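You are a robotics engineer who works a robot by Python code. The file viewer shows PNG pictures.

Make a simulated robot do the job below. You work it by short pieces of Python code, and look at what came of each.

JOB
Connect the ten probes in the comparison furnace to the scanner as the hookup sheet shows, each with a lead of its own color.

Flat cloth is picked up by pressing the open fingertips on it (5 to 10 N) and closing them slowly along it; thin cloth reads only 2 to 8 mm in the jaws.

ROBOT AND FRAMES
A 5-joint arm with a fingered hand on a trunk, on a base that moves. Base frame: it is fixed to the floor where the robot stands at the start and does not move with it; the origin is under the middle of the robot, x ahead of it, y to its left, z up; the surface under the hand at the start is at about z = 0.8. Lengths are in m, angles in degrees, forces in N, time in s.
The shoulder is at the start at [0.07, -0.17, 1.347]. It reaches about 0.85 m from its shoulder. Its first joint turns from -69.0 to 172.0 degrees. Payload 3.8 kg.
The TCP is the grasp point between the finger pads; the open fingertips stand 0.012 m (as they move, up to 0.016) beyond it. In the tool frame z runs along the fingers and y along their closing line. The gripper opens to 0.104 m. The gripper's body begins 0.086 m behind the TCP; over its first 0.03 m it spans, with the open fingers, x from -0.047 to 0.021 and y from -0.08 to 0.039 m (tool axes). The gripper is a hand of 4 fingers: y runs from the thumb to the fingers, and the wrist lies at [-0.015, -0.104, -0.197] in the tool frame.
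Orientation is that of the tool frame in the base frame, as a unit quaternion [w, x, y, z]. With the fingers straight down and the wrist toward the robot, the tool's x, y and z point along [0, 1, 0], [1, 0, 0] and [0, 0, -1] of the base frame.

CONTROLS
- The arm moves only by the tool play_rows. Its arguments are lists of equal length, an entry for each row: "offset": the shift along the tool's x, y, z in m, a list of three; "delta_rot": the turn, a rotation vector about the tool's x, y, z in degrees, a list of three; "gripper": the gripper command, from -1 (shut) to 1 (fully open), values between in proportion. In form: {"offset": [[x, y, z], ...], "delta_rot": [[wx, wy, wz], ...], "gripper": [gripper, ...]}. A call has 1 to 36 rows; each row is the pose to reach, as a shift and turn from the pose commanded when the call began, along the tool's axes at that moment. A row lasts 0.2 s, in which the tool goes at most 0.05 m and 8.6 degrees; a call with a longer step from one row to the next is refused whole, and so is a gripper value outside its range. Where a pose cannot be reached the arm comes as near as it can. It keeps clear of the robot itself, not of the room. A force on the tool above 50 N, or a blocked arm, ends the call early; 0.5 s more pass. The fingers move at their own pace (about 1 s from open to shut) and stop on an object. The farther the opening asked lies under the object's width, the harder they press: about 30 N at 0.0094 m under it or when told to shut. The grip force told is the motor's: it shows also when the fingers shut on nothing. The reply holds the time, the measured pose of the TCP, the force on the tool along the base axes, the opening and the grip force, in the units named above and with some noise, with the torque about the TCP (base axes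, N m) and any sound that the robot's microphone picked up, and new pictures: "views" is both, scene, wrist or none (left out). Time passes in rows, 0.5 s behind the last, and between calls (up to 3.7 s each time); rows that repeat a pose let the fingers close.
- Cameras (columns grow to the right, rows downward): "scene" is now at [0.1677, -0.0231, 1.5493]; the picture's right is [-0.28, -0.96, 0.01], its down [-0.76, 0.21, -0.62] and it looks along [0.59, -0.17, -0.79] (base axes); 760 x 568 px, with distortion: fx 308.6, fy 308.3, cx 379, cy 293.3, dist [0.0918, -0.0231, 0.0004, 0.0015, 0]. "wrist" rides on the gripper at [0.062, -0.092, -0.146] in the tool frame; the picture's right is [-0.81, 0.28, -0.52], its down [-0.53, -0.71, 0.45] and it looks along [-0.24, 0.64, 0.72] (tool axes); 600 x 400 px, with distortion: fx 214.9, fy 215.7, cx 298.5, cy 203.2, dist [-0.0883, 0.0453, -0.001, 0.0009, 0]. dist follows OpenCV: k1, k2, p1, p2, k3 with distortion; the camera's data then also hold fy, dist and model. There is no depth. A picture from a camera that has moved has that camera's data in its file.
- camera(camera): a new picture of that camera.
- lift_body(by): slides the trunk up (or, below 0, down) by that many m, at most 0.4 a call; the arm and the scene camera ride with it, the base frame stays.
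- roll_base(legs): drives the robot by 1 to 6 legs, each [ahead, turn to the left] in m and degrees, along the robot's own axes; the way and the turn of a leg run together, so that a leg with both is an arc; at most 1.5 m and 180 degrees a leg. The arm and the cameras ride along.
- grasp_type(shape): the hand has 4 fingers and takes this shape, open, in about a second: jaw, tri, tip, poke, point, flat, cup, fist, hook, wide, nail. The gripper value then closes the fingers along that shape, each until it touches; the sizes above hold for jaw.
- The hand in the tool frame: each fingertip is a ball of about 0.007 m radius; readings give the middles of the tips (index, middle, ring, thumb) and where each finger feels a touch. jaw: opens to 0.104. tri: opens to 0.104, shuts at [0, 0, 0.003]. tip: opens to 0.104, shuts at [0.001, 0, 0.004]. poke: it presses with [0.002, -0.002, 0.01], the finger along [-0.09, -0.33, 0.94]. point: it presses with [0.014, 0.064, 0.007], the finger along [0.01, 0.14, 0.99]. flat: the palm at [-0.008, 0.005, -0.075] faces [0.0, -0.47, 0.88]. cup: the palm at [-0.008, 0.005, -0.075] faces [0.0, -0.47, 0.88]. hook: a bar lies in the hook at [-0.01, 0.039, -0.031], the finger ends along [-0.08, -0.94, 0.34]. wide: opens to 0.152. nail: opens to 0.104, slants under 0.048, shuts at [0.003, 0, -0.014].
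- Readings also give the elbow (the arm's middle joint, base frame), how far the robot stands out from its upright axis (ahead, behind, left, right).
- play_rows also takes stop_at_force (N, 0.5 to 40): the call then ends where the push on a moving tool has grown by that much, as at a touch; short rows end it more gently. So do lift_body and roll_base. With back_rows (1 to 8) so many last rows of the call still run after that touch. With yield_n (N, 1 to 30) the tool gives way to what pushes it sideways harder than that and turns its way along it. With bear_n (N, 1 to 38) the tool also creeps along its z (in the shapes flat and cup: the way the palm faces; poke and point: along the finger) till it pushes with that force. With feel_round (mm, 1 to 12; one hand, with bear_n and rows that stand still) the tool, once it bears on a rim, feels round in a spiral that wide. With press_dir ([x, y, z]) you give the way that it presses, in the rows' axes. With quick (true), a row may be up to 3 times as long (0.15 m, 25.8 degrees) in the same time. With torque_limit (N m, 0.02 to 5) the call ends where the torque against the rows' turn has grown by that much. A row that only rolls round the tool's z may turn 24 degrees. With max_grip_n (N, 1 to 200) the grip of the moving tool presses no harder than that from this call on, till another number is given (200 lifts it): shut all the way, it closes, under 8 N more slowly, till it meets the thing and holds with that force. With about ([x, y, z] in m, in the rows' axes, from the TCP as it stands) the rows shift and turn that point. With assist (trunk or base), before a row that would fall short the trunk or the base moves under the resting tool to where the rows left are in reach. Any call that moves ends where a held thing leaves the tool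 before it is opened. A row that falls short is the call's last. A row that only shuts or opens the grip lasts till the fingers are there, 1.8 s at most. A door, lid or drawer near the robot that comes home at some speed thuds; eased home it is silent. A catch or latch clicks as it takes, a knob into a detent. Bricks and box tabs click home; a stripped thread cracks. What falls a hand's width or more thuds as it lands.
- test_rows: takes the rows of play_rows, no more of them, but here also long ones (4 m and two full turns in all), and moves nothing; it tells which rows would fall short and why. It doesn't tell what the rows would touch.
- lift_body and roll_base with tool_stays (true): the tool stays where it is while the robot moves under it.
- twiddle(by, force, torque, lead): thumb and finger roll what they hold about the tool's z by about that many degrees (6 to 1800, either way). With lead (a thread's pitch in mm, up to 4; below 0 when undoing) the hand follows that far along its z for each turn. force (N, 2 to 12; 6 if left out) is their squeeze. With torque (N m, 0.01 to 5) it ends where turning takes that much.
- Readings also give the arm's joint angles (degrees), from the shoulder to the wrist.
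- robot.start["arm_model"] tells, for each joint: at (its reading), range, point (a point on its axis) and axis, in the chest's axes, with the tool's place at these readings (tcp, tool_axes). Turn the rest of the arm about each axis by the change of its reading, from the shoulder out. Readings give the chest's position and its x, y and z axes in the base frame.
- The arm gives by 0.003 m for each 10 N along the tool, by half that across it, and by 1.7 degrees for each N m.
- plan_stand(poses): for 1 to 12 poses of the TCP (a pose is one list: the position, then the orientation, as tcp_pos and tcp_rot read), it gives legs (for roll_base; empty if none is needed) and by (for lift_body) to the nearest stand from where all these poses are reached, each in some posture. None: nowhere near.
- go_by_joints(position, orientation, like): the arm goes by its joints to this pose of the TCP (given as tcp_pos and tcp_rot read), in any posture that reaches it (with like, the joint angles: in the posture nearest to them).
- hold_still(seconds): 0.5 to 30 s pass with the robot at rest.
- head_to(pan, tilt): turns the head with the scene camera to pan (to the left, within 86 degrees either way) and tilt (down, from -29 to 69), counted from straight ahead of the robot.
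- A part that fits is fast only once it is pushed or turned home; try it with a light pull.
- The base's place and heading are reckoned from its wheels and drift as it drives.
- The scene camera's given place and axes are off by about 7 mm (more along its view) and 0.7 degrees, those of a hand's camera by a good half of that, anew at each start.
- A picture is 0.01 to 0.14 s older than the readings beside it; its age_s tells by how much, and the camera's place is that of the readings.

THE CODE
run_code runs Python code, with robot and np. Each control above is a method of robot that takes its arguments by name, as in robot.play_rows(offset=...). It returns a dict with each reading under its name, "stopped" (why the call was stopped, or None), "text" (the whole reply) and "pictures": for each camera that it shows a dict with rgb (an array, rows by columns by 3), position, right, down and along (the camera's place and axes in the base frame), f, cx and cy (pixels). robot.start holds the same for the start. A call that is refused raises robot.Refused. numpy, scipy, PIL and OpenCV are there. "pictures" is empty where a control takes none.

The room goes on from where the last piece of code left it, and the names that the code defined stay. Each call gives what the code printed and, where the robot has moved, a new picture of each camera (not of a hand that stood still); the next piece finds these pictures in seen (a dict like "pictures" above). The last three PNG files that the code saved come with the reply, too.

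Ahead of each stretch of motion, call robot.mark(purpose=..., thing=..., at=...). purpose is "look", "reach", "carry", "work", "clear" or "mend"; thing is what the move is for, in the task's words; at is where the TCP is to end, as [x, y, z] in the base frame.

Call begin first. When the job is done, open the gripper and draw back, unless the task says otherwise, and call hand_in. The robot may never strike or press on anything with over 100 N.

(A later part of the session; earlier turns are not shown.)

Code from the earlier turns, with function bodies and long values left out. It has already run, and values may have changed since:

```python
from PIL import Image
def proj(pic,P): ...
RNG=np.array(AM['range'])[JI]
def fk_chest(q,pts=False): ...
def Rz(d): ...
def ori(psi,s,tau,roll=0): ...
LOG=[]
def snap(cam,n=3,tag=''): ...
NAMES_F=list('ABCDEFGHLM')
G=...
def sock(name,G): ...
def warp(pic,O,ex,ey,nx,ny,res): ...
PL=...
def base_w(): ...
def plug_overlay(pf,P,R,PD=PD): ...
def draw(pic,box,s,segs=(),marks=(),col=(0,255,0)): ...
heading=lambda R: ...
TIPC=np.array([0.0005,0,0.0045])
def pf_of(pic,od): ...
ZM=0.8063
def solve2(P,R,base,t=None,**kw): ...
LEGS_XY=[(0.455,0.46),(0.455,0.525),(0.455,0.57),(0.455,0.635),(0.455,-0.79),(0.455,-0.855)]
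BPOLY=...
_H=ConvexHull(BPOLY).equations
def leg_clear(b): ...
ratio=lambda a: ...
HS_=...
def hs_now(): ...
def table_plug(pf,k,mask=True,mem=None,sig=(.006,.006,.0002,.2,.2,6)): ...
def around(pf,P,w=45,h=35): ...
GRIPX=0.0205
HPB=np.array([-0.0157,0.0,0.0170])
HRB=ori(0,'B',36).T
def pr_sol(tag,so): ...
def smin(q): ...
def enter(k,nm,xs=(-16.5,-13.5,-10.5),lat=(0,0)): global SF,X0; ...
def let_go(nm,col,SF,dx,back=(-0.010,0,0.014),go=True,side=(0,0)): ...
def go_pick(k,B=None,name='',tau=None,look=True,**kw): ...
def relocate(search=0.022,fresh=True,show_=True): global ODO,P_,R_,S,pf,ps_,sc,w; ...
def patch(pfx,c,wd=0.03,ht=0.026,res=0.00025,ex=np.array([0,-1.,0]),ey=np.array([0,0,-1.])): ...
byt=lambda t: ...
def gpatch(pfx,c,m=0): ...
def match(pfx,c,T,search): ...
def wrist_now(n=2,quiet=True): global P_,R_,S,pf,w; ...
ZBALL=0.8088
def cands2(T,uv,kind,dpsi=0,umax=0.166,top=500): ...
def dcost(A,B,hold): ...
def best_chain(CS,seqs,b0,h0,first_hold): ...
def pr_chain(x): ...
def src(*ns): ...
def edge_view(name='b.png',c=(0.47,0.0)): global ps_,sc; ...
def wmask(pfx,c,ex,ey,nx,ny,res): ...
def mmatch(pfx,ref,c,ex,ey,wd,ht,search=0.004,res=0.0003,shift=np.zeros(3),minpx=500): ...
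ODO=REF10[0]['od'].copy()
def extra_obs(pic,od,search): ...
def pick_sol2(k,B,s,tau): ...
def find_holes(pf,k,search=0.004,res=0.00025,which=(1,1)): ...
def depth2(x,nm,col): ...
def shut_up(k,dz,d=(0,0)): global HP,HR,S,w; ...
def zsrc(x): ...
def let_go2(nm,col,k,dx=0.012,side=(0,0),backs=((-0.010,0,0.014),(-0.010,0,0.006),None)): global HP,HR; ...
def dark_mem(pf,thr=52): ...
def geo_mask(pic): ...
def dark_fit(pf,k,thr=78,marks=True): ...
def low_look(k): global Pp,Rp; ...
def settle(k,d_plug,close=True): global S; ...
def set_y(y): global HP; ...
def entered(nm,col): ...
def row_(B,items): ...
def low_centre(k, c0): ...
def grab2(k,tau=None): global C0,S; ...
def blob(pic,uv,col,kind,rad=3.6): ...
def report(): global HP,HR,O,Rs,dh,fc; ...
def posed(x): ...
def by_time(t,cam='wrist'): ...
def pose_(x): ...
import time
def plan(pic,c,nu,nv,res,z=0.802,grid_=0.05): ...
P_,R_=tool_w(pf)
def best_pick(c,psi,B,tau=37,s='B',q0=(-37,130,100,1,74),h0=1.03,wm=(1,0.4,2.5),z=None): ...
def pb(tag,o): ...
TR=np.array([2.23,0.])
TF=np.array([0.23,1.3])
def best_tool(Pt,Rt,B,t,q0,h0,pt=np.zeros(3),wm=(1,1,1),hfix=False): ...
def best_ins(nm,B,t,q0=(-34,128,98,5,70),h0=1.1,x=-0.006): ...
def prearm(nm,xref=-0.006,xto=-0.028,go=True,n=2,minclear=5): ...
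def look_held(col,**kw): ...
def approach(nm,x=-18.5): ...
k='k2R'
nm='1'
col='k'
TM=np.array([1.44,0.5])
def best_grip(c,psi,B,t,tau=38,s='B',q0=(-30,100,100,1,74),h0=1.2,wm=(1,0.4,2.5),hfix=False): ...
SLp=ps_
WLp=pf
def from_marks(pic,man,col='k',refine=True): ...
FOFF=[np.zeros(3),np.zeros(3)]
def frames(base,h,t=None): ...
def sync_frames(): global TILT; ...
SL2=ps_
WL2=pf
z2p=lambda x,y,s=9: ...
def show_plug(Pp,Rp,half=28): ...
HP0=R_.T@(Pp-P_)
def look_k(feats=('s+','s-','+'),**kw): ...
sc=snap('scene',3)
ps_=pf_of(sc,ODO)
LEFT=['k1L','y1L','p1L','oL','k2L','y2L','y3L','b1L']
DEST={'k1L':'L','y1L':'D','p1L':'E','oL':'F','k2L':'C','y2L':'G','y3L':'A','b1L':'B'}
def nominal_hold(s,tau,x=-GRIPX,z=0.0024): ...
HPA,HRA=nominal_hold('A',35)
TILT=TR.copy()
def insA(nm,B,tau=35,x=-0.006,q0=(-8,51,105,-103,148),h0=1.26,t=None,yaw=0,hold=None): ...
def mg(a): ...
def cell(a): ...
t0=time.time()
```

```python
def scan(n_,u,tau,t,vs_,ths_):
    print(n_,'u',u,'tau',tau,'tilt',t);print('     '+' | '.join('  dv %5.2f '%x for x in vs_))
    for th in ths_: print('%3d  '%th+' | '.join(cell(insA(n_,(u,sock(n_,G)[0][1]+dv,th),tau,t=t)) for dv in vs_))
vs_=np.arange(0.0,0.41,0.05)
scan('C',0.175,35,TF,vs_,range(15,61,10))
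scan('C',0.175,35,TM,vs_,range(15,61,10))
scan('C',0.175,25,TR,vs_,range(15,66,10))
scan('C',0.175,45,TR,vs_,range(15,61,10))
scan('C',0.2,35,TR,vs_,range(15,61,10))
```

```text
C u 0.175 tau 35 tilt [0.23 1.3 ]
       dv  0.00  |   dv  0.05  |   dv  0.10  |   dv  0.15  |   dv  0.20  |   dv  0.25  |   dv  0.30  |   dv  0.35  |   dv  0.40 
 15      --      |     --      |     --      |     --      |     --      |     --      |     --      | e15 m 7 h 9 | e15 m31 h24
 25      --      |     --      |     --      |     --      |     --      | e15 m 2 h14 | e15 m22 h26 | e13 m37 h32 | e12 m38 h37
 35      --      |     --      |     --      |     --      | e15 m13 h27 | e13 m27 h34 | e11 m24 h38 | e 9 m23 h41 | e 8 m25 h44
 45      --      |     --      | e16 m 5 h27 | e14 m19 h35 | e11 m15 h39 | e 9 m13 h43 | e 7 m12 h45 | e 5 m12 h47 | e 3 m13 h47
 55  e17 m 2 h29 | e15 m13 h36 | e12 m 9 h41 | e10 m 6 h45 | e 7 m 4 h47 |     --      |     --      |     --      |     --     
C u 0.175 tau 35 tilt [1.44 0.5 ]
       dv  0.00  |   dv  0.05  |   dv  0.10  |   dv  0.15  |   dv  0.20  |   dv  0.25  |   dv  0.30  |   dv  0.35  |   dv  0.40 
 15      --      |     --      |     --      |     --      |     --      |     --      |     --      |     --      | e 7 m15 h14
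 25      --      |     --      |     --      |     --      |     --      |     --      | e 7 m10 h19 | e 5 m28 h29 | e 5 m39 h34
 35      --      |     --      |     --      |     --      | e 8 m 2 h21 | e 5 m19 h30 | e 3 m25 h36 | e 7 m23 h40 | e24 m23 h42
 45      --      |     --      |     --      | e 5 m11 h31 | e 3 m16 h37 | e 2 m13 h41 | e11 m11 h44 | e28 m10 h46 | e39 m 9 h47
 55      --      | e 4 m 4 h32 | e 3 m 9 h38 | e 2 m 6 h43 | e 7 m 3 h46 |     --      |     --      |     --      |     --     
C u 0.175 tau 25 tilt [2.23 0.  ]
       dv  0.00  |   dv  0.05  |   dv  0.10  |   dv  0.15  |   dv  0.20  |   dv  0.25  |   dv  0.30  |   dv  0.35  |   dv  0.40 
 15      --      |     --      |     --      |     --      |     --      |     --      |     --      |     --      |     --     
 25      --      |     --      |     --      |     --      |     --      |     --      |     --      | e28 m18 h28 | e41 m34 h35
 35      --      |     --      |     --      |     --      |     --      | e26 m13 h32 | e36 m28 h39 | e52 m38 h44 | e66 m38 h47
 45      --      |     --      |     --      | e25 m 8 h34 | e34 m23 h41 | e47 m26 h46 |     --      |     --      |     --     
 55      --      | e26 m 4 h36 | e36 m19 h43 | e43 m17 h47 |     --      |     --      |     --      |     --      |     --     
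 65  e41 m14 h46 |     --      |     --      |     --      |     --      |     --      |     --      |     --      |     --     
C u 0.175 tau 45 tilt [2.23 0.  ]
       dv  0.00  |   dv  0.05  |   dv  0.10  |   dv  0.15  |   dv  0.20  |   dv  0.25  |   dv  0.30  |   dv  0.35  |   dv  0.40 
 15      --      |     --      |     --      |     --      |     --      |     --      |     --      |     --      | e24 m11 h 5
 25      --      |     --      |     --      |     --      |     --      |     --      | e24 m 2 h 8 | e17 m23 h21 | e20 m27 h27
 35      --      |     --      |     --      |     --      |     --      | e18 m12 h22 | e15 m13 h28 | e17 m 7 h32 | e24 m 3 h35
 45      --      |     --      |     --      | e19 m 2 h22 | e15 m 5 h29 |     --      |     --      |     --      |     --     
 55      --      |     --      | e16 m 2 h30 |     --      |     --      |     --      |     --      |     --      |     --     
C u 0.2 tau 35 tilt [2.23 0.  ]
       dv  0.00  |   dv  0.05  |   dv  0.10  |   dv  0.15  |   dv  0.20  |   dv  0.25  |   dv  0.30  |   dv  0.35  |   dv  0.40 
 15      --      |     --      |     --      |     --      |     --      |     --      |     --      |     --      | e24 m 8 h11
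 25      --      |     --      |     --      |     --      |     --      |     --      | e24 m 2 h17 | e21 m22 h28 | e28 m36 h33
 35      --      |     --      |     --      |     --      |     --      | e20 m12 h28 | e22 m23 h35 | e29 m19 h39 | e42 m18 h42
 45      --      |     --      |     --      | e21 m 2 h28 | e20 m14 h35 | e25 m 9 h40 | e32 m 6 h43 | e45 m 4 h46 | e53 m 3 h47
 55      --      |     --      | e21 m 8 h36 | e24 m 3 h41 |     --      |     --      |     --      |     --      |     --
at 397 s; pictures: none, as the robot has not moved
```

```python
def evec(a,B,t=None):
    (c0,R0),(c1,R1)=frames(np.array(B,float),a['h'],TILT if t is None else t);return (c1+R1@fk_chest(a['q'])[0]-c0-R0@fk_chest(a['qn'])[0])*1e3
def cell2(a,B):
    if a['res']>0.0006 or np.abs(a['err']).max()>1.5: return '       --      '
    e=evec(a,B);return 'e%2.0f/%2.0f m%2.0f h%2.0f '%(a['ep']*1e3,np.linalg.norm(e+[-8,-2.5,-2.5]),mg(a),(a['h']-1)*100)
def scan2(n_,u,tau,vs_,ths_):
    print(n_,'u',u,'tau',tau);print('     '+'|'.join('   dv %5.2f    '%x for x in vs_))
    for th in ths_: print('%3d  '%th+'|'.join(cell2(insA(n_,B,tau),B) for dv in vs_ for B in [(u,sock(n_,G)[0][1]+dv,th)]))
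vs_=np.arange(0.1,0.41,0.04)
for u in (0.14,0.175): scan2('C',u,39,vs_,range(20,56,5))
scan2('H',0.175,39,vs_,range(20,56,5));scan2('H',0.13,39,vs_,range(20,56,5))
B=(0.175,0.183+0.3,32);a=insA('C',B,39);pb('',a);print(evec(a,B))
r_=[x for x in LOG if x.get('clock')==51.2][0];print(r_['text'])
```

```text
C u 0.14 tau 39
        dv  0.10    |   dv  0.14    |   dv  0.18    |   dv  0.22    |   dv  0.26    |   dv  0.30    |   dv  0.34    |   dv  0.38    
 20         --      |       --      |       --      |       --      |       --      |       --      |       --      |e22/30 m12 h 8 
 25         --      |       --      |       --      |       --      |       --      |       --      |e21/28 m16 h17 |e25/32 m30 h25 
 30         --      |       --      |       --      |       --      |e22/29 m 2 h11 |e20/26 m17 h21 |e24/30 m29 h28 |e32/38 m32 h32 
 35         --      |       --      |       --      |e21/27 m 2 h15 |e20/25 m16 h24 |e23/29 m28 h30 |e30/35 m24 h34 |e40/45 m23 h37 
 40         --      |       --      |e19/25 m 2 h19 |e19/24 m15 h27 |e23/28 m21 h32 |e28/33 m18 h36 |e37/42 m16 h39 |e52/56 m15 h41 
 45         --      |e19/23 m 2 h22 |e19/24 m15 h29 |e23/28 m15 h34 |e28/32 m12 h38 |e36/40 m10 h40 |e49/53 m 8 h42 |e52/55 m 7 h44 
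 50  e18/22 m 2 h25 |e20/24 m14 h31 |e24/27 m10 h36 |e28/32 m 7 h39 |e36/40 m 5 h42 |e48/51 m 3 h44 |e52/54 m 2 h45 |e55/56 m 2 h46 
 55  e21/24 m10 h34 |e25/28 m 6 h38 |e30/33 m 3 h41 |e40/43 m 2 h44 |       --      |       --      |       --      |       --      
C u 0.175 tau 39
        dv  0.10    |   dv  0.14    |   dv  0.18    |   dv  0.22    |   dv  0.26    |   dv  0.30    |   dv  0.34    |   dv  0.38    
 20         --      |       --      |       --      |       --      |       --      |       --      |e25/32 m 3 h 8 |e21/28 m19 h19 
 25         --      |       --      |       --      |       --      |       --      |e24/31 m 2 h11 |e20/26 m19 h22 |e23/29 m31 h28 
 30         --      |       --      |       --      |       --      |e23/29 m 2 h16 |e19/24 m17 h25 |e21/27 m29 h30 |e27/32 m25 h34 
 35         --      |       --      |       --      |e22/27 m 2 h19 |e19/23 m15 h27 |e20/25 m21 h32 |e25/30 m18 h35 |e33/37 m16 h38 
 40         --      |       --      |e21/25 m 2 h22 |e18/22 m13 h28 |e20/24 m15 h33 |e24/28 m12 h37 |e30/34 m 9 h39 |e41/45 m 7 h41 
 45         --      |e20/24 m 2 h25 |e18/22 m12 h30 |e20/23 m10 h35 |e23/27 m 6 h38 |e29/32 m 4 h41 |e39/42 m 2 h43 |e49/52 m 2 h45 
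 50  e19/22 m 2 h27 |e18/21 m10 h32 |e20/23 m 6 h36 |e24/27 m 2 h39 |       --      |       --      |       --      |       --      
 55  e19/21 m 6 h34 |e22/24 m 2 h38 |       --      |       --      |       --      |       --      |       --      |       --      
H u 0.175 tau 39
        dv  0.10    |   dv  0.14    |   dv  0.18    |   dv  0.22    |   dv  0.26    |   dv  0.30    |   dv  0.34    |   dv  0.38    
 20         --      |       --      |       --      |       --      |       --      |       --      |e24/30 m 6 h 9 |e19/25 m23 h18 
 25         --      |       --      |       --      |       --      |       --      |e23/28 m 5 h12 |e18/23 m20 h19 |e17/22 m29 h24 
 30         --      |       --      |       --      |       --      |e22/27 m 3 h14 |e18/22 m17 h21 |e16/20 m21 h26 |e19/24 m18 h29 
 35         --      |       --      |       --      |e22/26 m 2 h16 |e18/21 m14 h22 |e15/18 m14 h27 |e17/21 m10 h30 |e23/26 m 8 h32 
 40         --      |       --      |e22/25 m 2 h19 |e18/20 m11 h23 |e15/17 m 9 h28 |e16/20 m 5 h31 |e21/24 m 2 h34 |e30/34 m 2 h36 
 45         --      |       --      |e17/20 m 8 h24 |e15/17 m 4 h29 |e17/20 m 2 h33 |       --      |       --      |       --      
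 50         --      |e17/19 m 6 h26 |e16/17 m 2 h30 |       --      |       --      |       --      |       --      |       --      
 55  e17/18 m 2 h27 |       --      |       --      |       --      |       --      |       --      |       --      |       --      
H u 0.13 tau 39
        dv  0.10    |   dv  0.14    |   dv  0.18    |   dv  0.22    |   dv  0.26    |   dv  0.30    |   dv  0.34    |   dv  0.38    
 20         --      |       --      |       --      |       --      |       --      |       --      |       --      |e19/26 m20 h12 
 25         --      |       --      |       --      |       --      |       --      |e23/29 m 2 h 5 |e18/24 m19 h16 |e20/26 m32 h22 
 30         --      |       --      |       --      |       --      |e22/28 m 2 h 9 |e17/22 m18 h18 |e18/24 m30 h24 |e25/31 m27 h28 
 35         --      |       --      |       --      |e21/26 m 2 h13 |e16/21 m16 h21 |e18/22 m22 h26 |e23/28 m19 h29 |e31/36 m17 h32 
 40         --      |       --      |e20/24 m 2 h16 |e16/20 m14 h23 |e17/21 m16 h27 |e22/26 m13 h31 |e29/33 m10 h33 |e39/44 m 9 h35 
 45         --      |e19/22 m 2 h18 |e16/19 m13 h24 |e17/21 m11 h29 |e22/26 m 7 h32 |e27/31 m 5 h35 |e37/40 m 3 h37 |e47/50 m 2 h38 
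 50  e18/21 m 2 h21 |e16/19 m11 h26 |e18/21 m 6 h30 |e22/25 m 3 h34 |e30/33 m 2 h37 |       --      |       --      |       --      
 55  e16/19 m 7 h28 |e19/21 m 3 h32 |       --      |       --      |       --      |       --      |       --      |       --      
 q [ -6.  54. 103. -94. 144.] qn [ -3.  52.  95. -86. 141.] h 1.278 err [0. 0. 0.] res 0.0 e 19 ratio 0.40
[ -5.074  -17.3298   6.4771]
clock: 51.2
tcp_pos: [0.8288, -0.1148, 0.8536]
tcp_rot: [0.031, 0.955, -0.127, 0.267]
wrist_force: [-11.3, 1.6, 0.3]
mean force: [-14.83, 2.4, -0.01]
ft_torque: [-0.03, 0.06, -0.07]
grip_width: 0.0177
finger_force: 30.4
shape: tip
fingertips: [[0.0003, 0.0165, 0.0042], [-0.0079, -0.0028, -0.0579], [-0.0246, -0.0041, -0.0662], [-0.0037, -0.0158, 0.0013]]
touch: [[-0.0007, 0.0125, 0.0038], -, -, [-0.0022, -0.0117, 0.0023]]
joint angles: [3.0, 48.9, 0.0, 100.8, 0.0, -105.2, 135.5]
elbow: [0.4761, -0.0769, 0.9954]
joints allow a turn about the tool's z of: [0.0, 0.0]
trunk travel left (down, up): [-0.669, 0.271]
robot x, y, heading: [0.2076, 0.272, 22.9]
stands out: [0.478, 0.272, 0.309, 0.63]
chest position: [0.2249, 0.2269, 1.2202]
chest axes: [[0.9203, 0.3912, 0.001], [-0.391, 0.9196, 0.0383], [0.0141, -0.0356, 0.9993]]
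head pan, tilt: [-62.0, 50.0]
heard: snap
stops so far: 7
at 397 s; pictures: none, as the robot has not moved
```

```python
def pickA(k,B,tau=41,t=None,seeds=((-30,60,90,-20,130),(-10,50,100,-60,140),(-40,100,90,10,130),(-20,30,80,-20,100),(-50,60,120,20,150))):
    best=None
    for q0 in seeds:
        a=best_grip(PL[k],PL[k][2],B,TILT if t is None else t,tau=tau,s='A',q0=q0,h0=1.25);a['cost']=a['res']*1e3+np.abs(a['err']).max()*0.5
        if best is None or a['cost']<best['cost']-0.01: best=a
        if best['cost']<0.05: break
    return best
t0=time.time()
for k_ in ['p1L','y1L','k2L','y2L','oL','y3L','b1L']:
    vs0=sock(DEST[k_],G)[0][1];print(k_,DEST[k_])
    for th,dv in ((30,0.30),(35,0.26),(40,0.22),(45,0.18),(50,0.14),(55,0.10)):
        B=(0.175,vs0+dv,th);a=pickA(k_,B);print('   ',np.round(B,3),'lc %.3f'%leg_clear(np.array(B)),cell(a),a['q'].round(),a['err'].round(),'r %.2f sv %.3f'%(a['ratio'],smin(a['q'])))
print(time.time()-t0)
```

```text
p1L E
    [ 0.175  0.383 30.   ] lc 0.006 e 4 m27 h26 [-38.  61. 107. -15. 112.] [0. 0. 0.] r 0.20 sv 0.184
    [ 0.175  0.343 35.   ] lc 0.021 e 9 m30 h31 [-35.  49. 102. -15. 103.] [ 0. -0.  0.] r 0.35 sv 0.179
    [ 0.175  0.303 40.   ] lc 0.040 e18 m36 h39 [-28.  35.  87.  -8.  92.] [ 0. -0.  0.] r 0.64 sv 0.167
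    [ 0.175  0.263 45.   ] lc 0.062 e24 m46 h47 [-18.  25.  64.   5.  84.] [ 1. -0.  1.] r 0.82 sv 0.129
    [ 0.175  0.223 50.   ] lc 0.087     --      [-19.  26.  65.   3.  88.] [ 3. -0.  3.] r 0.82 sv 0.130
    [ 0.175  0.183 55.   ] lc 0.113     --      [-20.  27.  66.  -0.  92.] [6. 0. 5.] r 0.83 sv 0.130
y1L D
    [ 0.175  0.433 30.   ] lc -0.019 e 4 m 2 h 2 [-33. 122. 120. -23. 170.] [-1. -0.  1.] r 0.17 sv 0.162
    [ 0.175  0.393 35.   ] lc -0.007 e 5 m 2 h 4 [-35. 119. 122. -30. 170.] [-1. -0.  1.] r 0.18 sv 0.143
    [ 0.175  0.353 40.   ] lc 0.008 e 5 m 2 h 5 [-37. 116. 123. -35. 170.] [-1. -1.  1.] r 0.19 sv 0.126
    [ 0.175  0.313 45.   ] lc 0.027     --      [-38. 113. 123. -39. 170.] [-1. -1.  2.] r 0.20 sv 0.113
    [ 0.175  0.273 50.   ] lc 0.048     --      [ 5. 20. 52. -4. 75.] [-2.  1. -2.] r 0.90 sv 0.090
    [ 0.175  0.233 55.   ] lc 0.072 e25 m46 h42 [  1.  23.  60. -11.  81.] [ 0. -0.  0.] r 0.89 sv 0.105
k2L C
    [ 0.175  0.483 30.   ] lc -0.012 e 2 m21 h31 [-45.  48. 109.  -9.  95.] [ 0. -0.  0.] r 0.25 sv 0.189
    [ 0.175  0.443 35.   ] lc -0.014 e 6 m24 h34 [-42.  38. 104.  -9.  88.] [0. 0. 0.] r 0.40 sv 0.188
    [ 0.175  0.403 40.   ] lc -0.011 e13 m29 h40 [-36.  28.  92.  -4.  81.] [ 0. -0.  0.] r 0.70 sv 0.178
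    [ 0.175  0.363 45.   ] lc -0.004 e18 m37 h47 [-28.  20.  74.   6.  76.] [ 1. -0.  1.] r 1.02 sv 0.146
    [ 0.175  0.323 50.   ] lc 0.010     --      [-28.  20.  74.   4.  79.] [ 3. -1.  4.] r 1.03 sv 0.145
    [ 0.175  0.283 55.   ] lc 0.031     --      [-27.  20.  75.   1.  82.] [ 6. -1.  6.] r 1.04 sv 0.144
y2L G
    [ 0.175  0.508 30.   ] lc -0.018 e 0 m21 h32 [-45.  39. 112. -12.  87.] [0. 0. 0.] r 0.33 sv 0.188
    [ 0.175  0.468 35.   ] lc -0.013 e 7 m24 h37 [-41.  28. 103.  -9.  79.] [ 0. -0.  0.] r 0.60 sv 0.186
    [ 0.175  0.428 40.   ] lc -0.011 e15 m35 h46 [-30.  17.  78.   5.  71.] [ 0. -0.  0.] r 1.22 sv 0.150
    [ 0.175  0.388 45.   ] lc -0.006     --      [-29.  16.  77.   4.  73.] [ 2. -1.  3.] r 1.27 sv 0.145
    [ 0.175  0.348 50.   ] lc 0.004     --      [-29.  16.  77.   2.  76.] [ 5. -2.  6.] r 1.28 sv 0.144
    [ 0.175  0.308 55.   ] lc 0.019     --      [-28.  16.  78.  -1.  79.] [ 7. -2.  8.] r 1.27 sv 0.143
oL F
    [ 0.175  0.558 30.   ] lc -0.017 e27 m26 h36 [-40.  55.  71.  23. 105.] [-0.  0. -0.] r 0.25 sv 0.187
    [ 0.175  0.518 35.   ] lc -0.016 e28 m29 h40 [-37.  47.  66.  23.  99.] [-0. -0. -0.] r 0.32 sv 0.181
    [ 0.175  0.478 40.   ] lc -0.012 e30 m34 h44 [-31.  39.  56.  26.  94.] [-0. -0. -0.] r 0.39 sv 0.165
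    [ 0.175  0.438 45.   ] lc -0.011     --      [-29.  35.  50.  29.  93.] [ 1. -1.  2.] r 0.42 sv 0.151
    [ 0.175  0.398 50.   ] lc -0.005     --      [-31.  35.  52.  28.  97.] [ 5. -1.  5.] r 0.43 sv 0.154
    [ 0.175  0.358 55.   ] lc 0.005     --      [-33.  35.  55.  25. 101.] [ 8. -1.  8.] r 0.45 sv 0.155
y3L A
    [ 0.175  0.583 30.   ] lc -0.013 e30 m32 h47 [-33.  34.  50.  36.  89.] [ 1. -0.  1.] r 0.40 sv 0.159
    [ 0.175  0.543 35.   ] lc -0.015     --      [-36.  33.  52.  36.  91.] [ 4. -2.  5.] r 0.42 sv 0.160
    [ 0.175  0.503 40.   ] lc -0.012     --      [-39.  31.  55.  34.  94.] [ 7. -3.  8.] r 0.45 sv 0.162
    [ 0.175  0.463 45.   ] lc -0.013     --      [-41.  30.  59.  31.  96.] [11. -3. 11.] r 0.48 sv 0.163
    [ 0.175  0.423 50.   ] lc -0.009     --      [-44.  30.  64.  26.  99.] [15. -2. 14.] r 0.53 sv 0.164
    [ 0.175  0.383 55.   ] lc -0.001     --      [-46.  29.  69.  19. 103.] [18.  0. 15.] r 0.58 sv 0.165
b1L B
    [ 0.175  0.533 30.   ] lc -0.014 e17 m17 h43 [-49.  32.  74.  28.  79.] [ 0. -0.  0.] r 0.43 sv 0.177
    [ 0.175  0.493 35.   ] lc -0.015 e18 m22 h47 [-44.  24.  66.  31.  75.] [ 0. -0.  0.] r 0.59 sv 0.162
    [ 0.175  0.453 40.   ] lc -0.011     --      [-45.  22.  68.  30.  76.] [ 2. -2.  3.] r 0.65 sv 0.160
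    [ 0.175  0.413 45.   ] lc -0.008     --      [-45.  20.  70.  28.  77.] [ 4. -3.  6.] r 0.72 sv 0.158
    [ 0.175  0.373 50.   ] lc -0.000     --      [-46.  18.  72.  25.  78.] [ 7. -3.  9.] r 0.82 sv 0.156
    [ 0.175  0.333 55.   ] lc 0.012     --      [-46.  17.  74.  21.  80.] [ 9. -4. 11.] r 0.93 sv 0.155
15.891818523406982
at 397 s; pictures: none, as the robot has not moved
```

```python
print(LEGS_XY,BPOLY,_H.round(3))
def fplan(pic,c,nu,nv,res,z):
    im=Image.fromarray(warp(pic,np.array([c[0],c[1],z]),np.array([0,-1.,0]),np.array([-1.,0,0]),nv,nu,res));from PIL import ImageDraw
    d=ImageDraw.Draw(im)
    for u in np.arange(-0.5,1.5,0.1):
        y=(c[0]-u)/res+(nu-1)/2;d.line([(0,y),(12,y)],fill=(255,0,0));d.text((14,y-5),'%.1f'%u,fill=(255,0,0))
    for v in np.arange(-1,1.5,0.1):
        x=(c[1]-v)/res+(nv-1)/2;d.line([(x,nu-12),(x,nu)],fill=(255,0,0));d.text((x-8,nu-24),'%.1f'%v,fill=(255,0,0))
    for u,v in LEGS_XY:
        x=(c[1]-v)/res+(nv-1)/2;y=(c[0]-u)/res+(nu-1)/2;d.ellipse([x-3,y-3,x+3,y+3],outline=(0,255,0))
    return im
g_=lambda p:dict(p,rgb=(255*(p['rgb']/255.)**0.55).astype(np.uint8))
fplan(g_(SLp),(0.45,0.4),600,700,0.0015,0.0).save('a.png')
Image.fromarray(g_(SLp)['rgb'][380:568,0:330]).resize((1320,752),Image.LANCZOS).save('b.png')
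```

```text
[(0.455, 0.46), (0.455, 0.525), (0.455, 0.57), (0.455, 0.635), (0.455, -0.79), (0.455, -0.855)] [[ 0.275  0.125]
 [ 0.14   0.26 ]
 [ 0.12   0.312]
 [-0.12   0.312]
 [-0.2    0.25 ]
 [-0.275  0.15 ]
 [-0.275 -0.15 ]
 [-0.2   -0.25 ]
 [-0.12  -0.312]
 [ 0.12  -0.312]
 [ 0.14  -0.26 ]
 [ 0.275 -0.125]] [[ 0.77   0.638 -0.291]
 [-1.    -0.    -0.275]
 [-0.    -1.    -0.312]
 [-0.     1.    -0.312]
 [-0.613 -0.79  -0.32 ]
 [-0.8   -0.6   -0.31 ]
 [ 1.     0.    -0.275]
 [ 0.77  -0.638 -0.291]
 [-0.8    0.6   -0.31 ]
 [-0.613  0.79  -0.32 ]]
at 397 s; pictures: a.png, b.png
```

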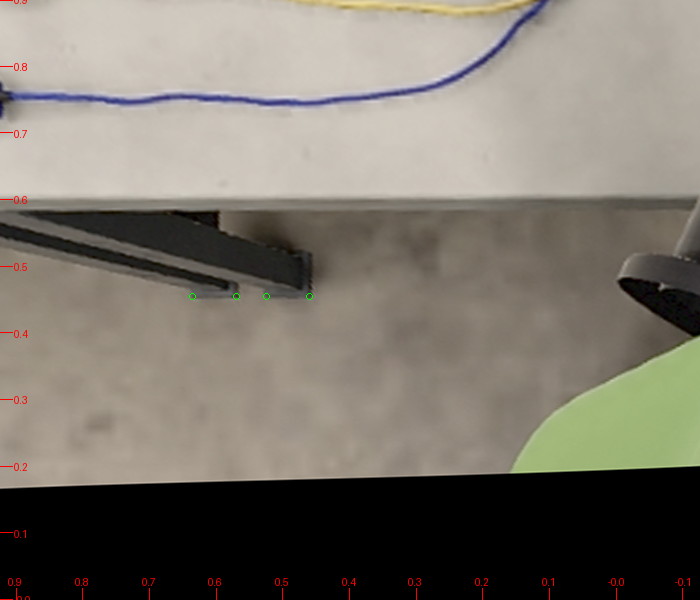

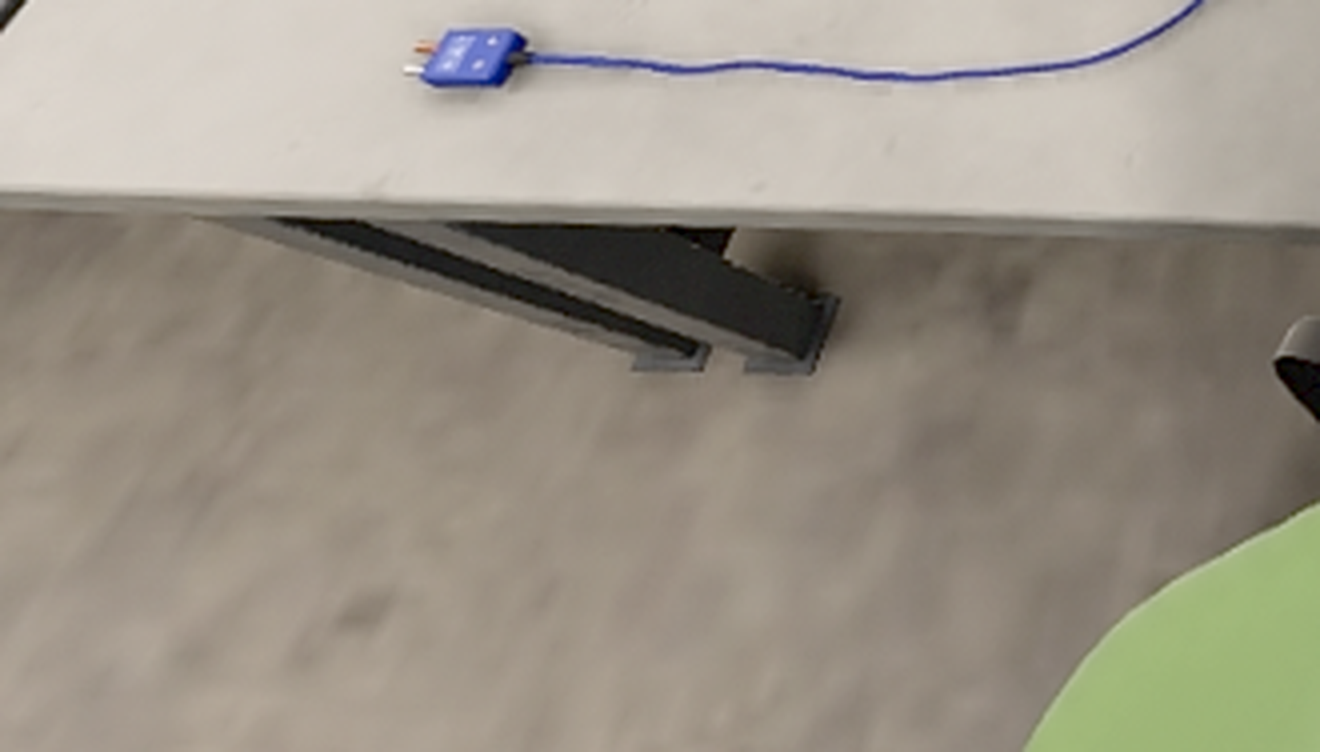

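```python
def umax(v,th,lc=0.035):
    for u in np.arange(0.175,0.05,-0.005):
        if leg_clear(np.array([u,v,th]))>=lc: return u
def epush(a,B): return np.linalg.norm(evec(a,B)+[-8,-2.5,-2.5])
t0=time.time();CAND={}
for n_ in 'ABCDE':
    for tau in (39,44):
        res_=[]
        for th,dv0 in ((30,0.30),(35,0.26),(40,0.22),(45,0.18),(50,0.14),(55,0.095),(60,0.05)):
            for dd in (-0.015,0,0.015,0.03):
                v=sock(n_,G)[0][1]+dv0+dd;B=(umax(v,th),v,th);a=insA(n_,B,tau)
                if a['res']<0.0006 and np.abs(a['err']).max()<1 and mg(a)>=5: res_.append((epush(a,B),a['ep']*1e3,mg(a),B,a['h']))
        res_.sort();CAND[n_,tau]=res_;print(n_,tau,[('%.1f/%.1f m%.0f'%(x[1],x[0],x[2]),np.round(x[3],3).tolist()) for x in res_[:4]])
print(time.time()-t0)
```

```text
A 39 [('19.5/22.2 m6', [0.155, 0.318, 60.0]), ('19.3/22.8 m8', [0.14, 0.363, 55.0]), ('19.3/23.4 m11', [0.13, 0.408, 50.0]), ('20.8/23.6 m6', [0.15, 0.333, 60.0])]
A 44 [('16.1/19.5 m6', [0.14, 0.363, 55.0]), ('16.5/19.9 m6', [0.135, 0.378, 55.0]), ('16.1/20.1 m9', [0.13, 0.408, 50.0]), ('16.5/20.5 m11', [0.125, 0.423, 50.0])]
B 39 [('18.9/21.9 m7', [0.155, 0.313, 55.0]), ('18.9/22.8 m10', [0.14, 0.358, 50.0]), ('19.8/23.0 m10', [0.15, 0.328, 55.0]), ('18.9/23.6 m11', [0.13, 0.398, 45.0])]
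B 44 [('16.0/19.8 m8', [0.14, 0.358, 50.0]), ('16.2/20.0 m10', [0.135, 0.373, 50.0]), ('16.7/20.4 m8', [0.135, 0.388, 50.0]), ('16.3/20.7 m14', [0.13, 0.413, 45.0])]
C 39 [('19.0/21.5 m7', [0.17, 0.278, 55.0]), ('18.7/22.3 m9', [0.15, 0.308, 50.0]), ('20.3/23.1 m7', [0.16, 0.293, 55.0]), ('19.6/23.3 m13', [0.145, 0.323, 50.0])]
C 44 [('16.0/19.5 m7', [0.15, 0.308, 50.0]), ('16.0/19.6 m9', [0.145, 0.323, 50.0]), ('16.3/19.8 m6', [0.145, 0.338, 50.0]), ('16.1/20.5 m13', [0.135, 0.363, 45.0])]
D 39 [('18.3/21.1 m6', [0.175, 0.258, 50.0]), ('18.8/21.2 m7', [0.175, 0.228, 55.0]), ('18.4/21.2 m10', [0.175, 0.273, 50.0]), ('18.2/21.6 m7', [0.175, 0.298, 45.0])]
D 44 [('15.8/18.5 m5', [0.175, 0.273, 50.0]), ('15.8/19.4 m11', [0.16, 0.313, 45.0]), ('16.1/20.1 m11', [0.145, 0.328, 45.0]), ('17.4/20.8 m5', [0.175, 0.298, 45.0])]
E 39 [('18.3/21.1 m6', [0.175, 0.208, 50.0]), ('18.8/21.2 m7', [0.175, 0.178, 55.0]), ('18.4/21.2 m10', [0.175, 0.223, 50.0]), ('18.2/21.5 m12', [0.175, 0.263, 45.0])]
E 44 [('15.8/18.5 m5', [0.175, 0.223, 50.0]), ('15.4/18.5 m7', [0.175, 0.278, 45.0]), ('15.8/19.0 m9', [0.175, 0.263, 45.0]), ('15.7/19.7 m14', [0.165, 0.318, 40.0])]
9.677322387695312
at 397 s; pictures: none, as the robot has not moved
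```

```python
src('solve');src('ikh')
def solA_pick(c,psi,B,tau=45):
    R=ori(psi,'A',tau);ct=np.array([c[0],c[1],ZBALL])+Rz(psi)[:,0]*(0.0175-GRIPX);return solve2(ct-R@TIPC,R,np.array(B,float),margin=3,hmax=1.47)
def solA_ins(nm,B,tau=43,x=-0.006):
    hp,hr=nominal_hold('A',tau);O,Rs=sock(nm,G);Rt=Rs@hr.T;return solve2(O+Rs[:,0]*x-Rt@hp,Rt,np.array(B,float),margin=3,hmax=1.47)
t0=time.time();so=solA_pick(PL['k2L'],90,(0.13,0.4,35));print(time.time()-t0);pr_sol('p',so)
t0=time.time();so=solA_ins('C',(0.135,0.363,45));print(time.time()-t0);pr_sol('i',so)
```

```text
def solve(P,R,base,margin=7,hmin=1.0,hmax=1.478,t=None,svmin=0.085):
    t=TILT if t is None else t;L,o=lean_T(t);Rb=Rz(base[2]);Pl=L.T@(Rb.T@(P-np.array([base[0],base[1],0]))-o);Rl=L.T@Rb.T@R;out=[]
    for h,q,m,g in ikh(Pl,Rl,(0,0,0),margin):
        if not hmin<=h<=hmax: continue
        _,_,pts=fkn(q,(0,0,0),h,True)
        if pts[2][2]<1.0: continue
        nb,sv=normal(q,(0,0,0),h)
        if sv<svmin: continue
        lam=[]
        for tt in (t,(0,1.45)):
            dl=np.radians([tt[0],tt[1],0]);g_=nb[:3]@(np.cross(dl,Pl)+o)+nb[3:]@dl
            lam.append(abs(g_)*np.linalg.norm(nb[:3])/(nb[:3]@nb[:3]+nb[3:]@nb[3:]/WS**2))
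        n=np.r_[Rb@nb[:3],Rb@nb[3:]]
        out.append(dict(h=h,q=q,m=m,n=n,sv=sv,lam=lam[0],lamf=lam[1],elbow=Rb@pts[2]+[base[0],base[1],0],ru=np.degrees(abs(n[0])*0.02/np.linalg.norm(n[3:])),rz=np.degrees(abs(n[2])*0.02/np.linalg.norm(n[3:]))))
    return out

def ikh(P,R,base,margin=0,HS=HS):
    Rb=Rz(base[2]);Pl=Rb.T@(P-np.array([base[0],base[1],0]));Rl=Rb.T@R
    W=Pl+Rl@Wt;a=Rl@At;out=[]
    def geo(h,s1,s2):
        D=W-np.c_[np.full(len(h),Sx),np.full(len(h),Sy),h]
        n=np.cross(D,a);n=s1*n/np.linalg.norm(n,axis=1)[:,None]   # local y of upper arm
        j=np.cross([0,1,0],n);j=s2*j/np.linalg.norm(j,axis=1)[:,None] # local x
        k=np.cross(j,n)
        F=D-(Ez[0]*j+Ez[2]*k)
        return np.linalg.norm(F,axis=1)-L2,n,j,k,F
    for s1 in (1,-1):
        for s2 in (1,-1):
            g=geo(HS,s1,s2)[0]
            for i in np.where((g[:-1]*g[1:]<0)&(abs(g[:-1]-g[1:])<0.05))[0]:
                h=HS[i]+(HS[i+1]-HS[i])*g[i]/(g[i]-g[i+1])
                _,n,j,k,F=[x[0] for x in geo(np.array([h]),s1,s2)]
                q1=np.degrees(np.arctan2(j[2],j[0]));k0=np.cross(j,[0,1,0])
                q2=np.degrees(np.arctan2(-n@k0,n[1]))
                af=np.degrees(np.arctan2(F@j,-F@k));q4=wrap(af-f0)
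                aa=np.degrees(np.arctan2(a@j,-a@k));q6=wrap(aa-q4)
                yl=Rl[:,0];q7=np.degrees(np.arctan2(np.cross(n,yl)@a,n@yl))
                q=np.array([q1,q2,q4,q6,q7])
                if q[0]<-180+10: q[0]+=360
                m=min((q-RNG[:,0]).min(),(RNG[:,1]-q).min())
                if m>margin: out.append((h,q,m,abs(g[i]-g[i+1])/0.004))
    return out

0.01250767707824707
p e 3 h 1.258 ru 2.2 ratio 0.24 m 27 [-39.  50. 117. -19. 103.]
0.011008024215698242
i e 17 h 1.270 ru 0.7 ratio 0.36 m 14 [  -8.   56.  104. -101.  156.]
at 397 s; pictures: none, as the robot has not moved
```

```python
t0=time.time()
GRID=[(u,v,th) for th in np.arange(25,63,2.5) for v in np.arange(0.15,0.62,0.0125) for um in [umax(v,th)] for u in (um,um-0.015,um-0.03)]
INS={}
for n_ in 'ABCDEFGL':
    v0=sock(n_,G)[0][1];INS[n_]={}
    for B in GRID:
        if abs(B[1]-v0-(0.26-(B[2]-35)*0.008))>0.075: continue
        for a in solA_ins(n_,B):
            if a['q'][3]<-70:
                a['epush']=epush(a,B);a['mg']=mg(a)
                if a['epush']<23 and a['mg']>=6: INS[n_][B]=a
print({n_:len(x) for n_,x in INS.items()},time.time()-t0)
PL['k1L']=(0.76,0.31,85)
for k_ in LEFT:
    out=[]
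    for B,a in INS[DEST[k_]].items():
        for p_ in solA_pick(PL[k_],PL[k_][2],B):
            if p_['ep']<0.022 and mg(p_)>5: out.append((abs(p_['h']-a['h'])*100+max(0,a['epush']-20)*2+max(0,11-a['mg'])*0.7+max(0,p_['ep']*1e3-17),B,p_,a))
    out.sort(key=lambda x:x[0]);print(k_,DEST[k_],len(out))
    for s_,B,p_,a in out[:3]: print('    ',np.round(B,3),'pick h %.2f e %.0f m %.0f r %.2f'%(p_['h'],p_['ep']*1e3,mg(p_),ratio(p_)),p_['q'].round(),'| ins h %.2f e %.0f/%.0f m %.0f'%(a['h'],a['ep']*1e3,a['epush'],a['mg']),a['q'].round())
PL['k1L']=(0.851,0.272,76)
```

```text
{'A': 64, 'B': 62, 'C': 57, 'D': 50, 'E': 76, 'F': 127, 'G': 118, 'L': 95} 27.0048189163208
k1L L 95
     [ 0.15   0.338 40.   ] pick h 1.22 e 1 m 32 r 0.20 [-33.  65. 110. -23. 123.] | ins h 1.22 e 15/18 m 12 [ -17.   58.  111. -100.  160.]
     [ 0.16   0.325 40.   ] pick h 1.20 e 2 m 30 r 0.20 [-33.  66. 114. -27. 124.] | ins h 1.21 e 17/20 m 10 [ -16.   58.  115. -105.  160.]
     [ 0.14  0.35 40.  ] pick h 1.22 e 4 m 32 r 0.19 [-33.  65. 107. -20. 123.] | ins h 1.23 e 13/17 m 11 [-18.  58. 108. -96. 161.]
y1L D 6
     [ 0.155  0.313 47.5  ] pick h 1.08 e 4 m 8 r 0.13 [-36. 103. 119. -36. 164.] | ins h 1.31 e 17/20 m 8 [-17.  56. 104. -99. 164.]
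     [ 0.14   0.313 47.5  ] pick h 1.08 e 2 m 6 r 0.14 [-36. 105. 116. -33. 166.] | ins h 1.31 e 17/21 m 10 [-14.  56. 101. -97. 162.]
     [ 0.135  0.338 45.   ] pick h 1.08 e 1 m 7 r 0.13 [-36. 105. 114. -30. 165.] | ins h 1.30 e 18/22 m 13 [-13.  57.  99. -95. 159.]
p1L E 37
     [ 0.15  0.35 35.  ] pick h 1.30 e 10 m 31 r 0.29 [-34.  53.  98.  -9. 109.] | ins h 1.24 e 17/22 m 18 [ -5.  57. 105. -97. 147.]
     [ 0.155  0.338 37.5  ] pick h 1.34 e 14 m 33 r 0.39 [-32.  45.  92.  -5. 103.] | ins h 1.27 e 17/21 m 19 [ -9.  57. 105. -96. 152.]
     [ 0.165  0.325 37.5  ] pick h 1.34 e 13 m 33 r 0.43 [-32.  43.  93.  -7. 101.] | ins h 1.25 e 17/21 m 15 [  -9.   57.  109. -100.  152.]
oL F 0
k2L C 33
     [ 0.125  0.413 40.   ] pick h 1.36 e 11 m 29 r 0.44 [-36.  38.  95.  -3.  93.] | ins h 1.26 e 18/23 m 18 [ -4.  57. 101. -97. 150.]
     [ 0.125  0.425 37.5  ] pick h 1.33 e 7 m 27 r 0.35 [-38.  43. 101.  -6.  97.] | ins h 1.23 e 18/23 m 17 [ -0.  56. 102. -98. 145.]
     [ 0.125  0.4   40.   ] pick h 1.35 e 9 m 29 r 0.44 [-36.  38.  98.  -6.  94.] | ins h 1.24 e 17/22 m 15 [  -2.   57.  103. -100.  147.]
y2L G 89
     [ 0.12   0.525 32.5  ] pick h 1.33 e 7 m 25 r 0.31 [-41.  44. 100.  -2.  96.] | ins h 1.22 e 15/20 m 22 [ -9.  58. 100. -87. 150.]
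     [ 0.12   0.513 32.5  ] pick h 1.32 e 5 m 25 r 0.31 [-41.  44. 103.  -5.  96.] | ins h 1.21 e 15/20 m 24 [ -7.  57. 103. -91. 148.]
     [ 0.12  0.5  32.5 ] pick h 1.31 e 3 m 25 r 0.30 [-41.  44. 107.  -8.  96.] | ins h 1.19 e 15/20 m 21 [ -5.  57. 105. -94. 146.]
y3L A 0
b1L B 2
     [ 0.125  0.475 37.5  ] pick h 1.47 e 20 m 26 r 0.54 [-40.  26.  63.  33.  81.] | ins h 1.23 e 18/23 m 17 [ -0.  56. 102. -98. 145.]
     [ 0.125  0.463 37.5  ] pick h 1.46 e 19 m 26 r 0.56 [-40.  26.  65.  31.  80.] | ins h 1.21 e 17/23 m 12 [   3.   56.  105. -103.  142.]
at 397 s; pictures: none, as the robot has not moved
```

```python
def before(B,L,dth):
    th0=B[2]-dth;ch=L*(np.sin(np.radians(dth)/2)/(np.radians(dth)/2) if dth else 1);m=np.radians(th0+dth/2);return (B[0]-ch*np.cos(m),B[1]-ch*np.sin(m),th0)
def pair_scan(k_,nbest=14,Ls=(0,0.05,0.1,0.15,0.2,0.25),dths=(-10,-5,0,5,10,15,20),tau=45,show=5):
    ins=sorted(INS[DEST[k_]].items(),key=lambda x:max(0,x[1]['epush']-19.5)*2+max(0,12-x[1]['mg'])*0.7);sel=[]
    for B,a in ins:
        if all(abs(B[2]-b_[2])>2 or abs(B[1]-b_[1])>0.03 for b_,_ in sel): sel.append((B,a))
    out=[]
    for B,a in sel[:nbest]:
        for L in Ls:
            for dth in dths:
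                B0=before(B,L,dth)
                if leg_clear(np.array(B0))<0.03: continue
                for p_ in solA_pick(PL[k_],PL[k_][2],B0,tau):
                    if p_['ep']<0.021 and mg(p_)>5:
                        c_=abs(p_['h']-a['h']-0.01)*60+max(0,a['epush']-19.5)*2+max(0,12-a['mg'])*0.7+max(0,p_['ep']*1e3-17)+(2+L*12+abs(dth)*0.2 if L or dth else 0)+max(0,0.2-ratio(p_))*40
                        out.append((c_,B0,(L,dth),B,p_,a))
    out.sort(key=lambda x:x[0]);print(k_,DEST[k_],len(out))
    for c_,B0,l_,B,p_,a in out[:show]: print('  %.1f'%c_,np.round(B0,3),l_,np.round(B,3),'pick h %.2f e %.0f m %.0f r %.2f'%(p_['h'],p_['ep']*1e3,mg(p_),ratio(p_)),p_['q'].round(),'| ins h %.2f e %.0f/%.0f m %.0f'%(a['h'],a['ep']*1e3,a['epush'],a['mg']),a['q'].round())
    return out
t0=time.time();PAIRS={k_:pair_scan(k_) for k_ in LEFT[1:]};print(time.time()-t0)
```

```text
y1L D 38
  6.7 [ 0.16   0.313 55.   ] (0, -10) [ 0.16   0.313 45.   ] pick h 1.26 e 11 m 40 r 0.45 [-25.  53.  99. -26. 118.] | ins h 1.28 e 16/20 m 12 [ -13.   57.  108. -103.  159.]
  11.4 [ 0.145  0.338 52.5  ] (0, -10) [ 0.145  0.338 42.5  ] pick h 1.21 e 5 m 35 r 0.23 [-30.  68. 105. -27. 132.] | ins h 1.27 e 17/21 m 15 [  -9.   57.  105. -100.  155.]
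  16.6 [ 0.14  0.35 50.  ] (0, -10) [ 0.14  0.35 40.  ] pick h 1.17 e 2 m 30 r 0.12 [-32.  78. 108. -28. 141.] | ins h 1.25 e 17/22 m 14 [  -5.   57.  106. -101.  150.]
  20.1 [ 0.16   0.288 52.5  ] (0, -5) [ 0.16   0.288 47.5  ] pick h 1.12 e 5 m 16 r 0.09 [-35.  92. 118. -40. 156.] | ins h 1.28 e 16/20 m 9 [ -13.   56.  108. -106.  161.]
  20.4 [ 0.16   0.275 55.   ] (0, -5) [ 0.16   0.275 50.   ] pick h 1.13 e 4 m 21 r 0.10 [-34.  86. 117. -40. 151.] | ins h 1.30 e 16/20 m 8 [ -15.   56.  107. -104.  164.]
p1L E 158
  4.1 [ 0.132  0.28  40.   ] (0.05, 0) [ 0.17   0.313 40.   ] pick h 1.29 e 9 m 34 r 0.38 [-30.  49. 101. -17. 108.] | ins h 1.28 e 16/20 m 15 [-13.  58. 108. -99. 157.]
  4.6 [ 0.175  0.288 37.5  ] (0, 5) [ 0.175  0.288 42.5  ] pick h 1.31 e 8 m 33 r 0.45 [-32.  42. 103. -16. 100.] | ins h 1.28 e 16/20 m 12 [ -15.   57.  110. -102.  160.]
  4.7 [ 0.17   0.313 35.   ] (0, 5) [ 0.17   0.313 40.   ] pick h 1.28 e 4 m 31 r 0.31 [-34.  50. 107. -18. 107.] | ins h 1.28 e 16/20 m 15 [-13.  58. 108. -99. 157.]
  6.0 [ 0.138  0.254 42.5  ] (0.05, 0) [ 0.175  0.288 42.5  ] pick h 1.34 e 15 m 38 r 0.58 [-26.  39.  93. -13.  99.] | ins h 1.28 e 16/20 m 12 [ -15.   57.  110. -102.  160.]
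  6.6 [ 0.096  0.245 45.   ] (0.1, -5) [ 0.17   0.313 40.   ] pick h 1.31 e 14 m 38 r 0.46 [-27.  47.  94. -16. 109.] | ins h 1.28 e 16/20 m 15 [-13.  58. 108. -99. 157.]
oL F 235
  6.9 [ 0.036  0.37  40.   ] (0.1, 5) [ 0.11   0.438 45.   ] pick h 1.27 e 17 m 33 r 0.21 [-33.  63.  88.  -1. 121.] | ins h 1.22 e 14/18 m 13 [ -11.   57.  106. -102.  158.]
  7.0 [ 0.048  0.398 37.5  ] (0.1, 5) [ 0.125  0.463 42.5  ] pick h 1.27 e 17 m 32 r 0.19 [-34.  64.  88.   2. 121.] | ins h 1.22 e 14/18 m 14 [ -13.   57.  108. -101.  158.]
  7.4 [ 0.029  0.342 42.5  ] (0.1, 5) [ 0.1    0.413 47.5  ] pick h 1.28 e 17 m 34 r 0.24 [-32.  61.  88.  -3. 121.] | ins h 1.22 e 14/18 m 12 [ -10.   56.  104. -103.  158.]
  7.6 [ 0.063  0.379 37.5  ] (0.05, 10) [ 0.1    0.413 47.5  ] pick h 1.27 e 14 m 32 r 0.21 [-34.  62.  92.  -3. 119.] | ins h 1.22 e 14/18 m 12 [ -10.   56.  104. -103.  158.]
  7.6 [ 0.072  0.405 35.   ] (0.05, 10) [ 0.11   0.438 45.   ] pick h 1.27 e 14 m 31 r 0.19 [-35.  64.  92.  -0. 120.] | ins h 1.22 e 14/18 m 13 [ -11.   57.  106. -102.  158.]
k2L C 112
  7.9 [ 0.111  0.288 45.   ] (0.05, 5) [ 0.145  0.325 50.   ] pick h 1.29 e 6 m 32 r 0.61 [-30.  34. 112. -27.  92.] | ins h 1.29 e 17/20 m 9 [ -13.   56.  104. -103.  163.]
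  8.0 [ 0.155  0.3   42.5  ] (0, 10) [ 0.155  0.3   52.5  ] pick h 1.31 e 6 m 31 r 0.73 [-33.  27. 113. -24.  84.] | ins h 1.30 e 17/20 m 7 [ -14.   55.  105. -106.  165.]
  8.2 [ 0.135  0.363 40.   ] (0, 5) [ 0.135  0.363 45.   ] pick h 1.31 e 4 m 29 r 0.45 [-36.  37. 108. -16.  93.] | ins h 1.27 e 17/21 m 14 [  -8.   56.  104. -101.  156.]
  8.2 [ 0.13   0.375 37.5  ] (0, 5) [ 0.13   0.375 42.5  ] pick h 1.27 e 2 m 27 r 0.30 [-38.  46. 116. -21.  99.] | ins h 1.24 e 17/22 m 12 [  -4.   57.  104. -103.  151.]
  8.7 [ 0.064  0.181 52.5  ] (0.15, 0) [ 0.155  0.3   52.5  ] pick h 1.31 e 18 m 44 r 0.90 [-17.  27. 100. -30.  88.] | ins h 1.30 e 17/20 m 7 [ -14.   55.  105. -106.  165.]
y2L G 191
  4.7 [ 0.046  0.427 37.5  ] (0.1, 0) [ 0.125  0.488 37.5  ] pick h 1.23 e 3 m 27 r 0.22 [-36.  58. 117. -25. 113.] | ins h 1.24 e 14/18 m 14 [-16.  58. 102. -90. 158.]
  5.2 [ 0.1  0.4 37.5] (0, 5) [ 0.1  0.4 42.5] pick h 1.24 e 5 m 21 r 0.32 [-36.  45. 123. -31. 100.] | ins h 1.19 e 14/19 m 12 [  -6.   57.  106. -103.  152.]
  5.3 [ 0.079  0.446 35.   ] (0.05, 0) [ 0.12   0.475 35.   ] pick h 1.25 e 3 m 27 r 0.24 [-38.  53. 117. -22. 106.] | ins h 1.19 e 14/19 m 18 [ -7.  57. 106. -97. 149.]
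  5.4 [ 0.12   0.475 30.   ] (0, 5) [ 0.12   0.475 35.   ] pick h 1.24 e 7 m 22 r 0.19 [-41.  53. 122. -22. 103.] | ins h 1.19 e 14/19 m 18 [ -7.  57. 106. -97. 149.]
  5.5 [ 0.125  0.45  32.5  ] (0, 5) [ 0.125  0.45  37.5  ] pick h 1.25 e 6 m 22 r 0.25 [-40.  47. 122. -24.  99.] | ins h 1.20 e 15/19 m 16 [ -9.  57. 108. -99. 152.]
y3L A 86
  11.4 [ 0.054  0.349 30.   ] (0.1, 20) [ 0.13   0.413 50.   ] pick h 1.28 e 3 m 31 r 0.48 [-32.  40. 113. -26.  97.] | ins h 1.27 e 17/21 m 10 [  -8.   56.  103. -105.  159.]
  11.5 [-0.022  0.303 37.5  ] (0.2, 10) [ 0.125  0.438 47.5  ] pick h 1.25 e 6 m 34 r 0.48 [-27.  47. 110. -31. 109.] | ins h 1.27 e 17/21 m 13 [  -7.   56.  102. -102.  156.]
  12.9 [ 0.01   0.341 32.5  ] (0.15, 15) [ 0.125  0.438 47.5  ] pick h 1.24 e 0 m 28 r 0.36 [-31.  51. 116. -31. 110.] | ins h 1.27 e 17/21 m 13 [  -7.   56.  102. -102.  156.]
  13.2 [ 0.083  0.448 22.5  ] (0.05, 20) [ 0.125  0.475 42.5  ] pick h 1.28 e 2 m 27 r 0.26 [-38.  50. 109. -14. 104.] | ins h 1.24 e 17/22 m 13 [  -3.   57.  104. -102.  150.]
  13.2 [ 0.084  0.434 25.   ] (0.05, 20) [ 0.125  0.463 45.   ] pick h 1.31 e 6 m 29 r 0.36 [-37.  44. 104. -11.  98.] | ins h 1.26 e 17/22 m 14 [  -6.   56.  102. -101.  154.]
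b1L B 138
  9.4 [ 0.025  0.286 37.5  ] (0.15, 10) [ 0.135  0.388 47.5  ] pick h 1.27 e 3 m 24 r 0.40 [-38.  36. 120. -26.  91.] | ins h 1.27 e 17/21 m 12 [  -9.   56.  104. -103.  158.]
  9.7 [-0.017  0.277 40.   ] (0.2, 5) [ 0.13   0.413 45.   ] pick h 1.27 e 0 m 28 r 0.39 [-35.  42. 116. -25.  98.] | ins h 1.27 e 17/21 m 14 [  -7.   56.  103. -101.  155.]
  10.1 [-0.006  0.246 42.5  ] (0.2, 5) [ 0.135  0.388 47.5  ] pick h 1.31 e 7 m 33 r 0.67 [-32.  30. 109. -22.  88.] | ins h 1.27 e 17/21 m 12 [  -9.   56.  104. -103.  158.]
  10.1 [ 0.135  0.388 27.5  ] (0, 20) [ 0.135  0.388 47.5  ] pick h 1.30 e 7 m 14 r 0.25 [-52.  34. 117.  -8.  81.] | ins h 1.27 e 17/21 m 12 [  -9.   56.  104. -103.  158.]
  10.2 [-0.047  0.236 45.   ] (0.25, 0) [ 0.13   0.413 45.   ] pick h 1.30 e 8 m 35 r 0.58 [-29.  37. 108. -24.  95.] | ins h 1.27 e 17/21 m 14 [  -7.   56.  103. -101.  155.]
13.173808336257935
at 397 s; pictures: none, as the robot has not moved
```

```python
ims=[]
for pic in (WLp,WL2,SL2):
    c=np.array([0.852,0.27,0.81]);box=around(pic,c,30,30);u,v,psi=PL['k1L'];Rq=Rz(psi);Pq=np.array([u,v,ZM])+Rq[:,0]*0.0175
    O_,_=sock('F',G);cube=O_+np.array([[x,y,z] for x in (0,0.03) for y in (-0.015,0.015) for z in (-0.011,0.011)])
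    ims.append(draw(dict(pic,rgb=g_(pic)['rgb']),box,9,plug_overlay(pic,Pq,Rq),[(proj(pic,cube),(255,0,255))])[:540,:540])
Image.fromarray(np.hstack(ims)).save('a.png')
ims=[]
for pic in (WLp,WL2,SL2):
    c=np.array([0.705,0.245,0.81]);box=around(pic,c,30,30);ov=[]
    for k_ in ('p1L','oL'):
        Pq,Rq=table_plug(pic,k_,mask=False);ov+=plug_overlay(pic,Pq,Rq)
    ims.append(draw(pic,box,9,ov)[:540,:540])
Image.fromarray(np.hstack(ims)).save('b.png')
```

```text
p1L centre [0.718  0.2374] psi 82.7 moved [-2.   1.4] sd [0.4 0.5] 1.3 rms 0.14
oL centre [0.6876 0.2547] psi 86.7 moved [-0.4  1.7] sd [0.4 0.5] 1.2 rms 0.22
p1L centre [0.7188 0.2369] psi 83.6 moved [ 0.8 -0.5] sd [0.3 0.4] 1.1 rms 0.12
oL centre [0.6884 0.2548] psi 84.6 moved [0.8 0.1] sd [0.3 0.5] 1.1 rms 0.16
p1L centre [0.72   0.2362] psi 79.4 moved [ 1.2 -0.7] sd [0.6 0.9] 2.4 rms 0.19
oL centre [0.6895 0.2531] psi 90.2 moved [ 1.1 -1.7] sd [0.5 0.8] 2.3 rms 0.29
at 397 s; pictures: a.png, b.png
```

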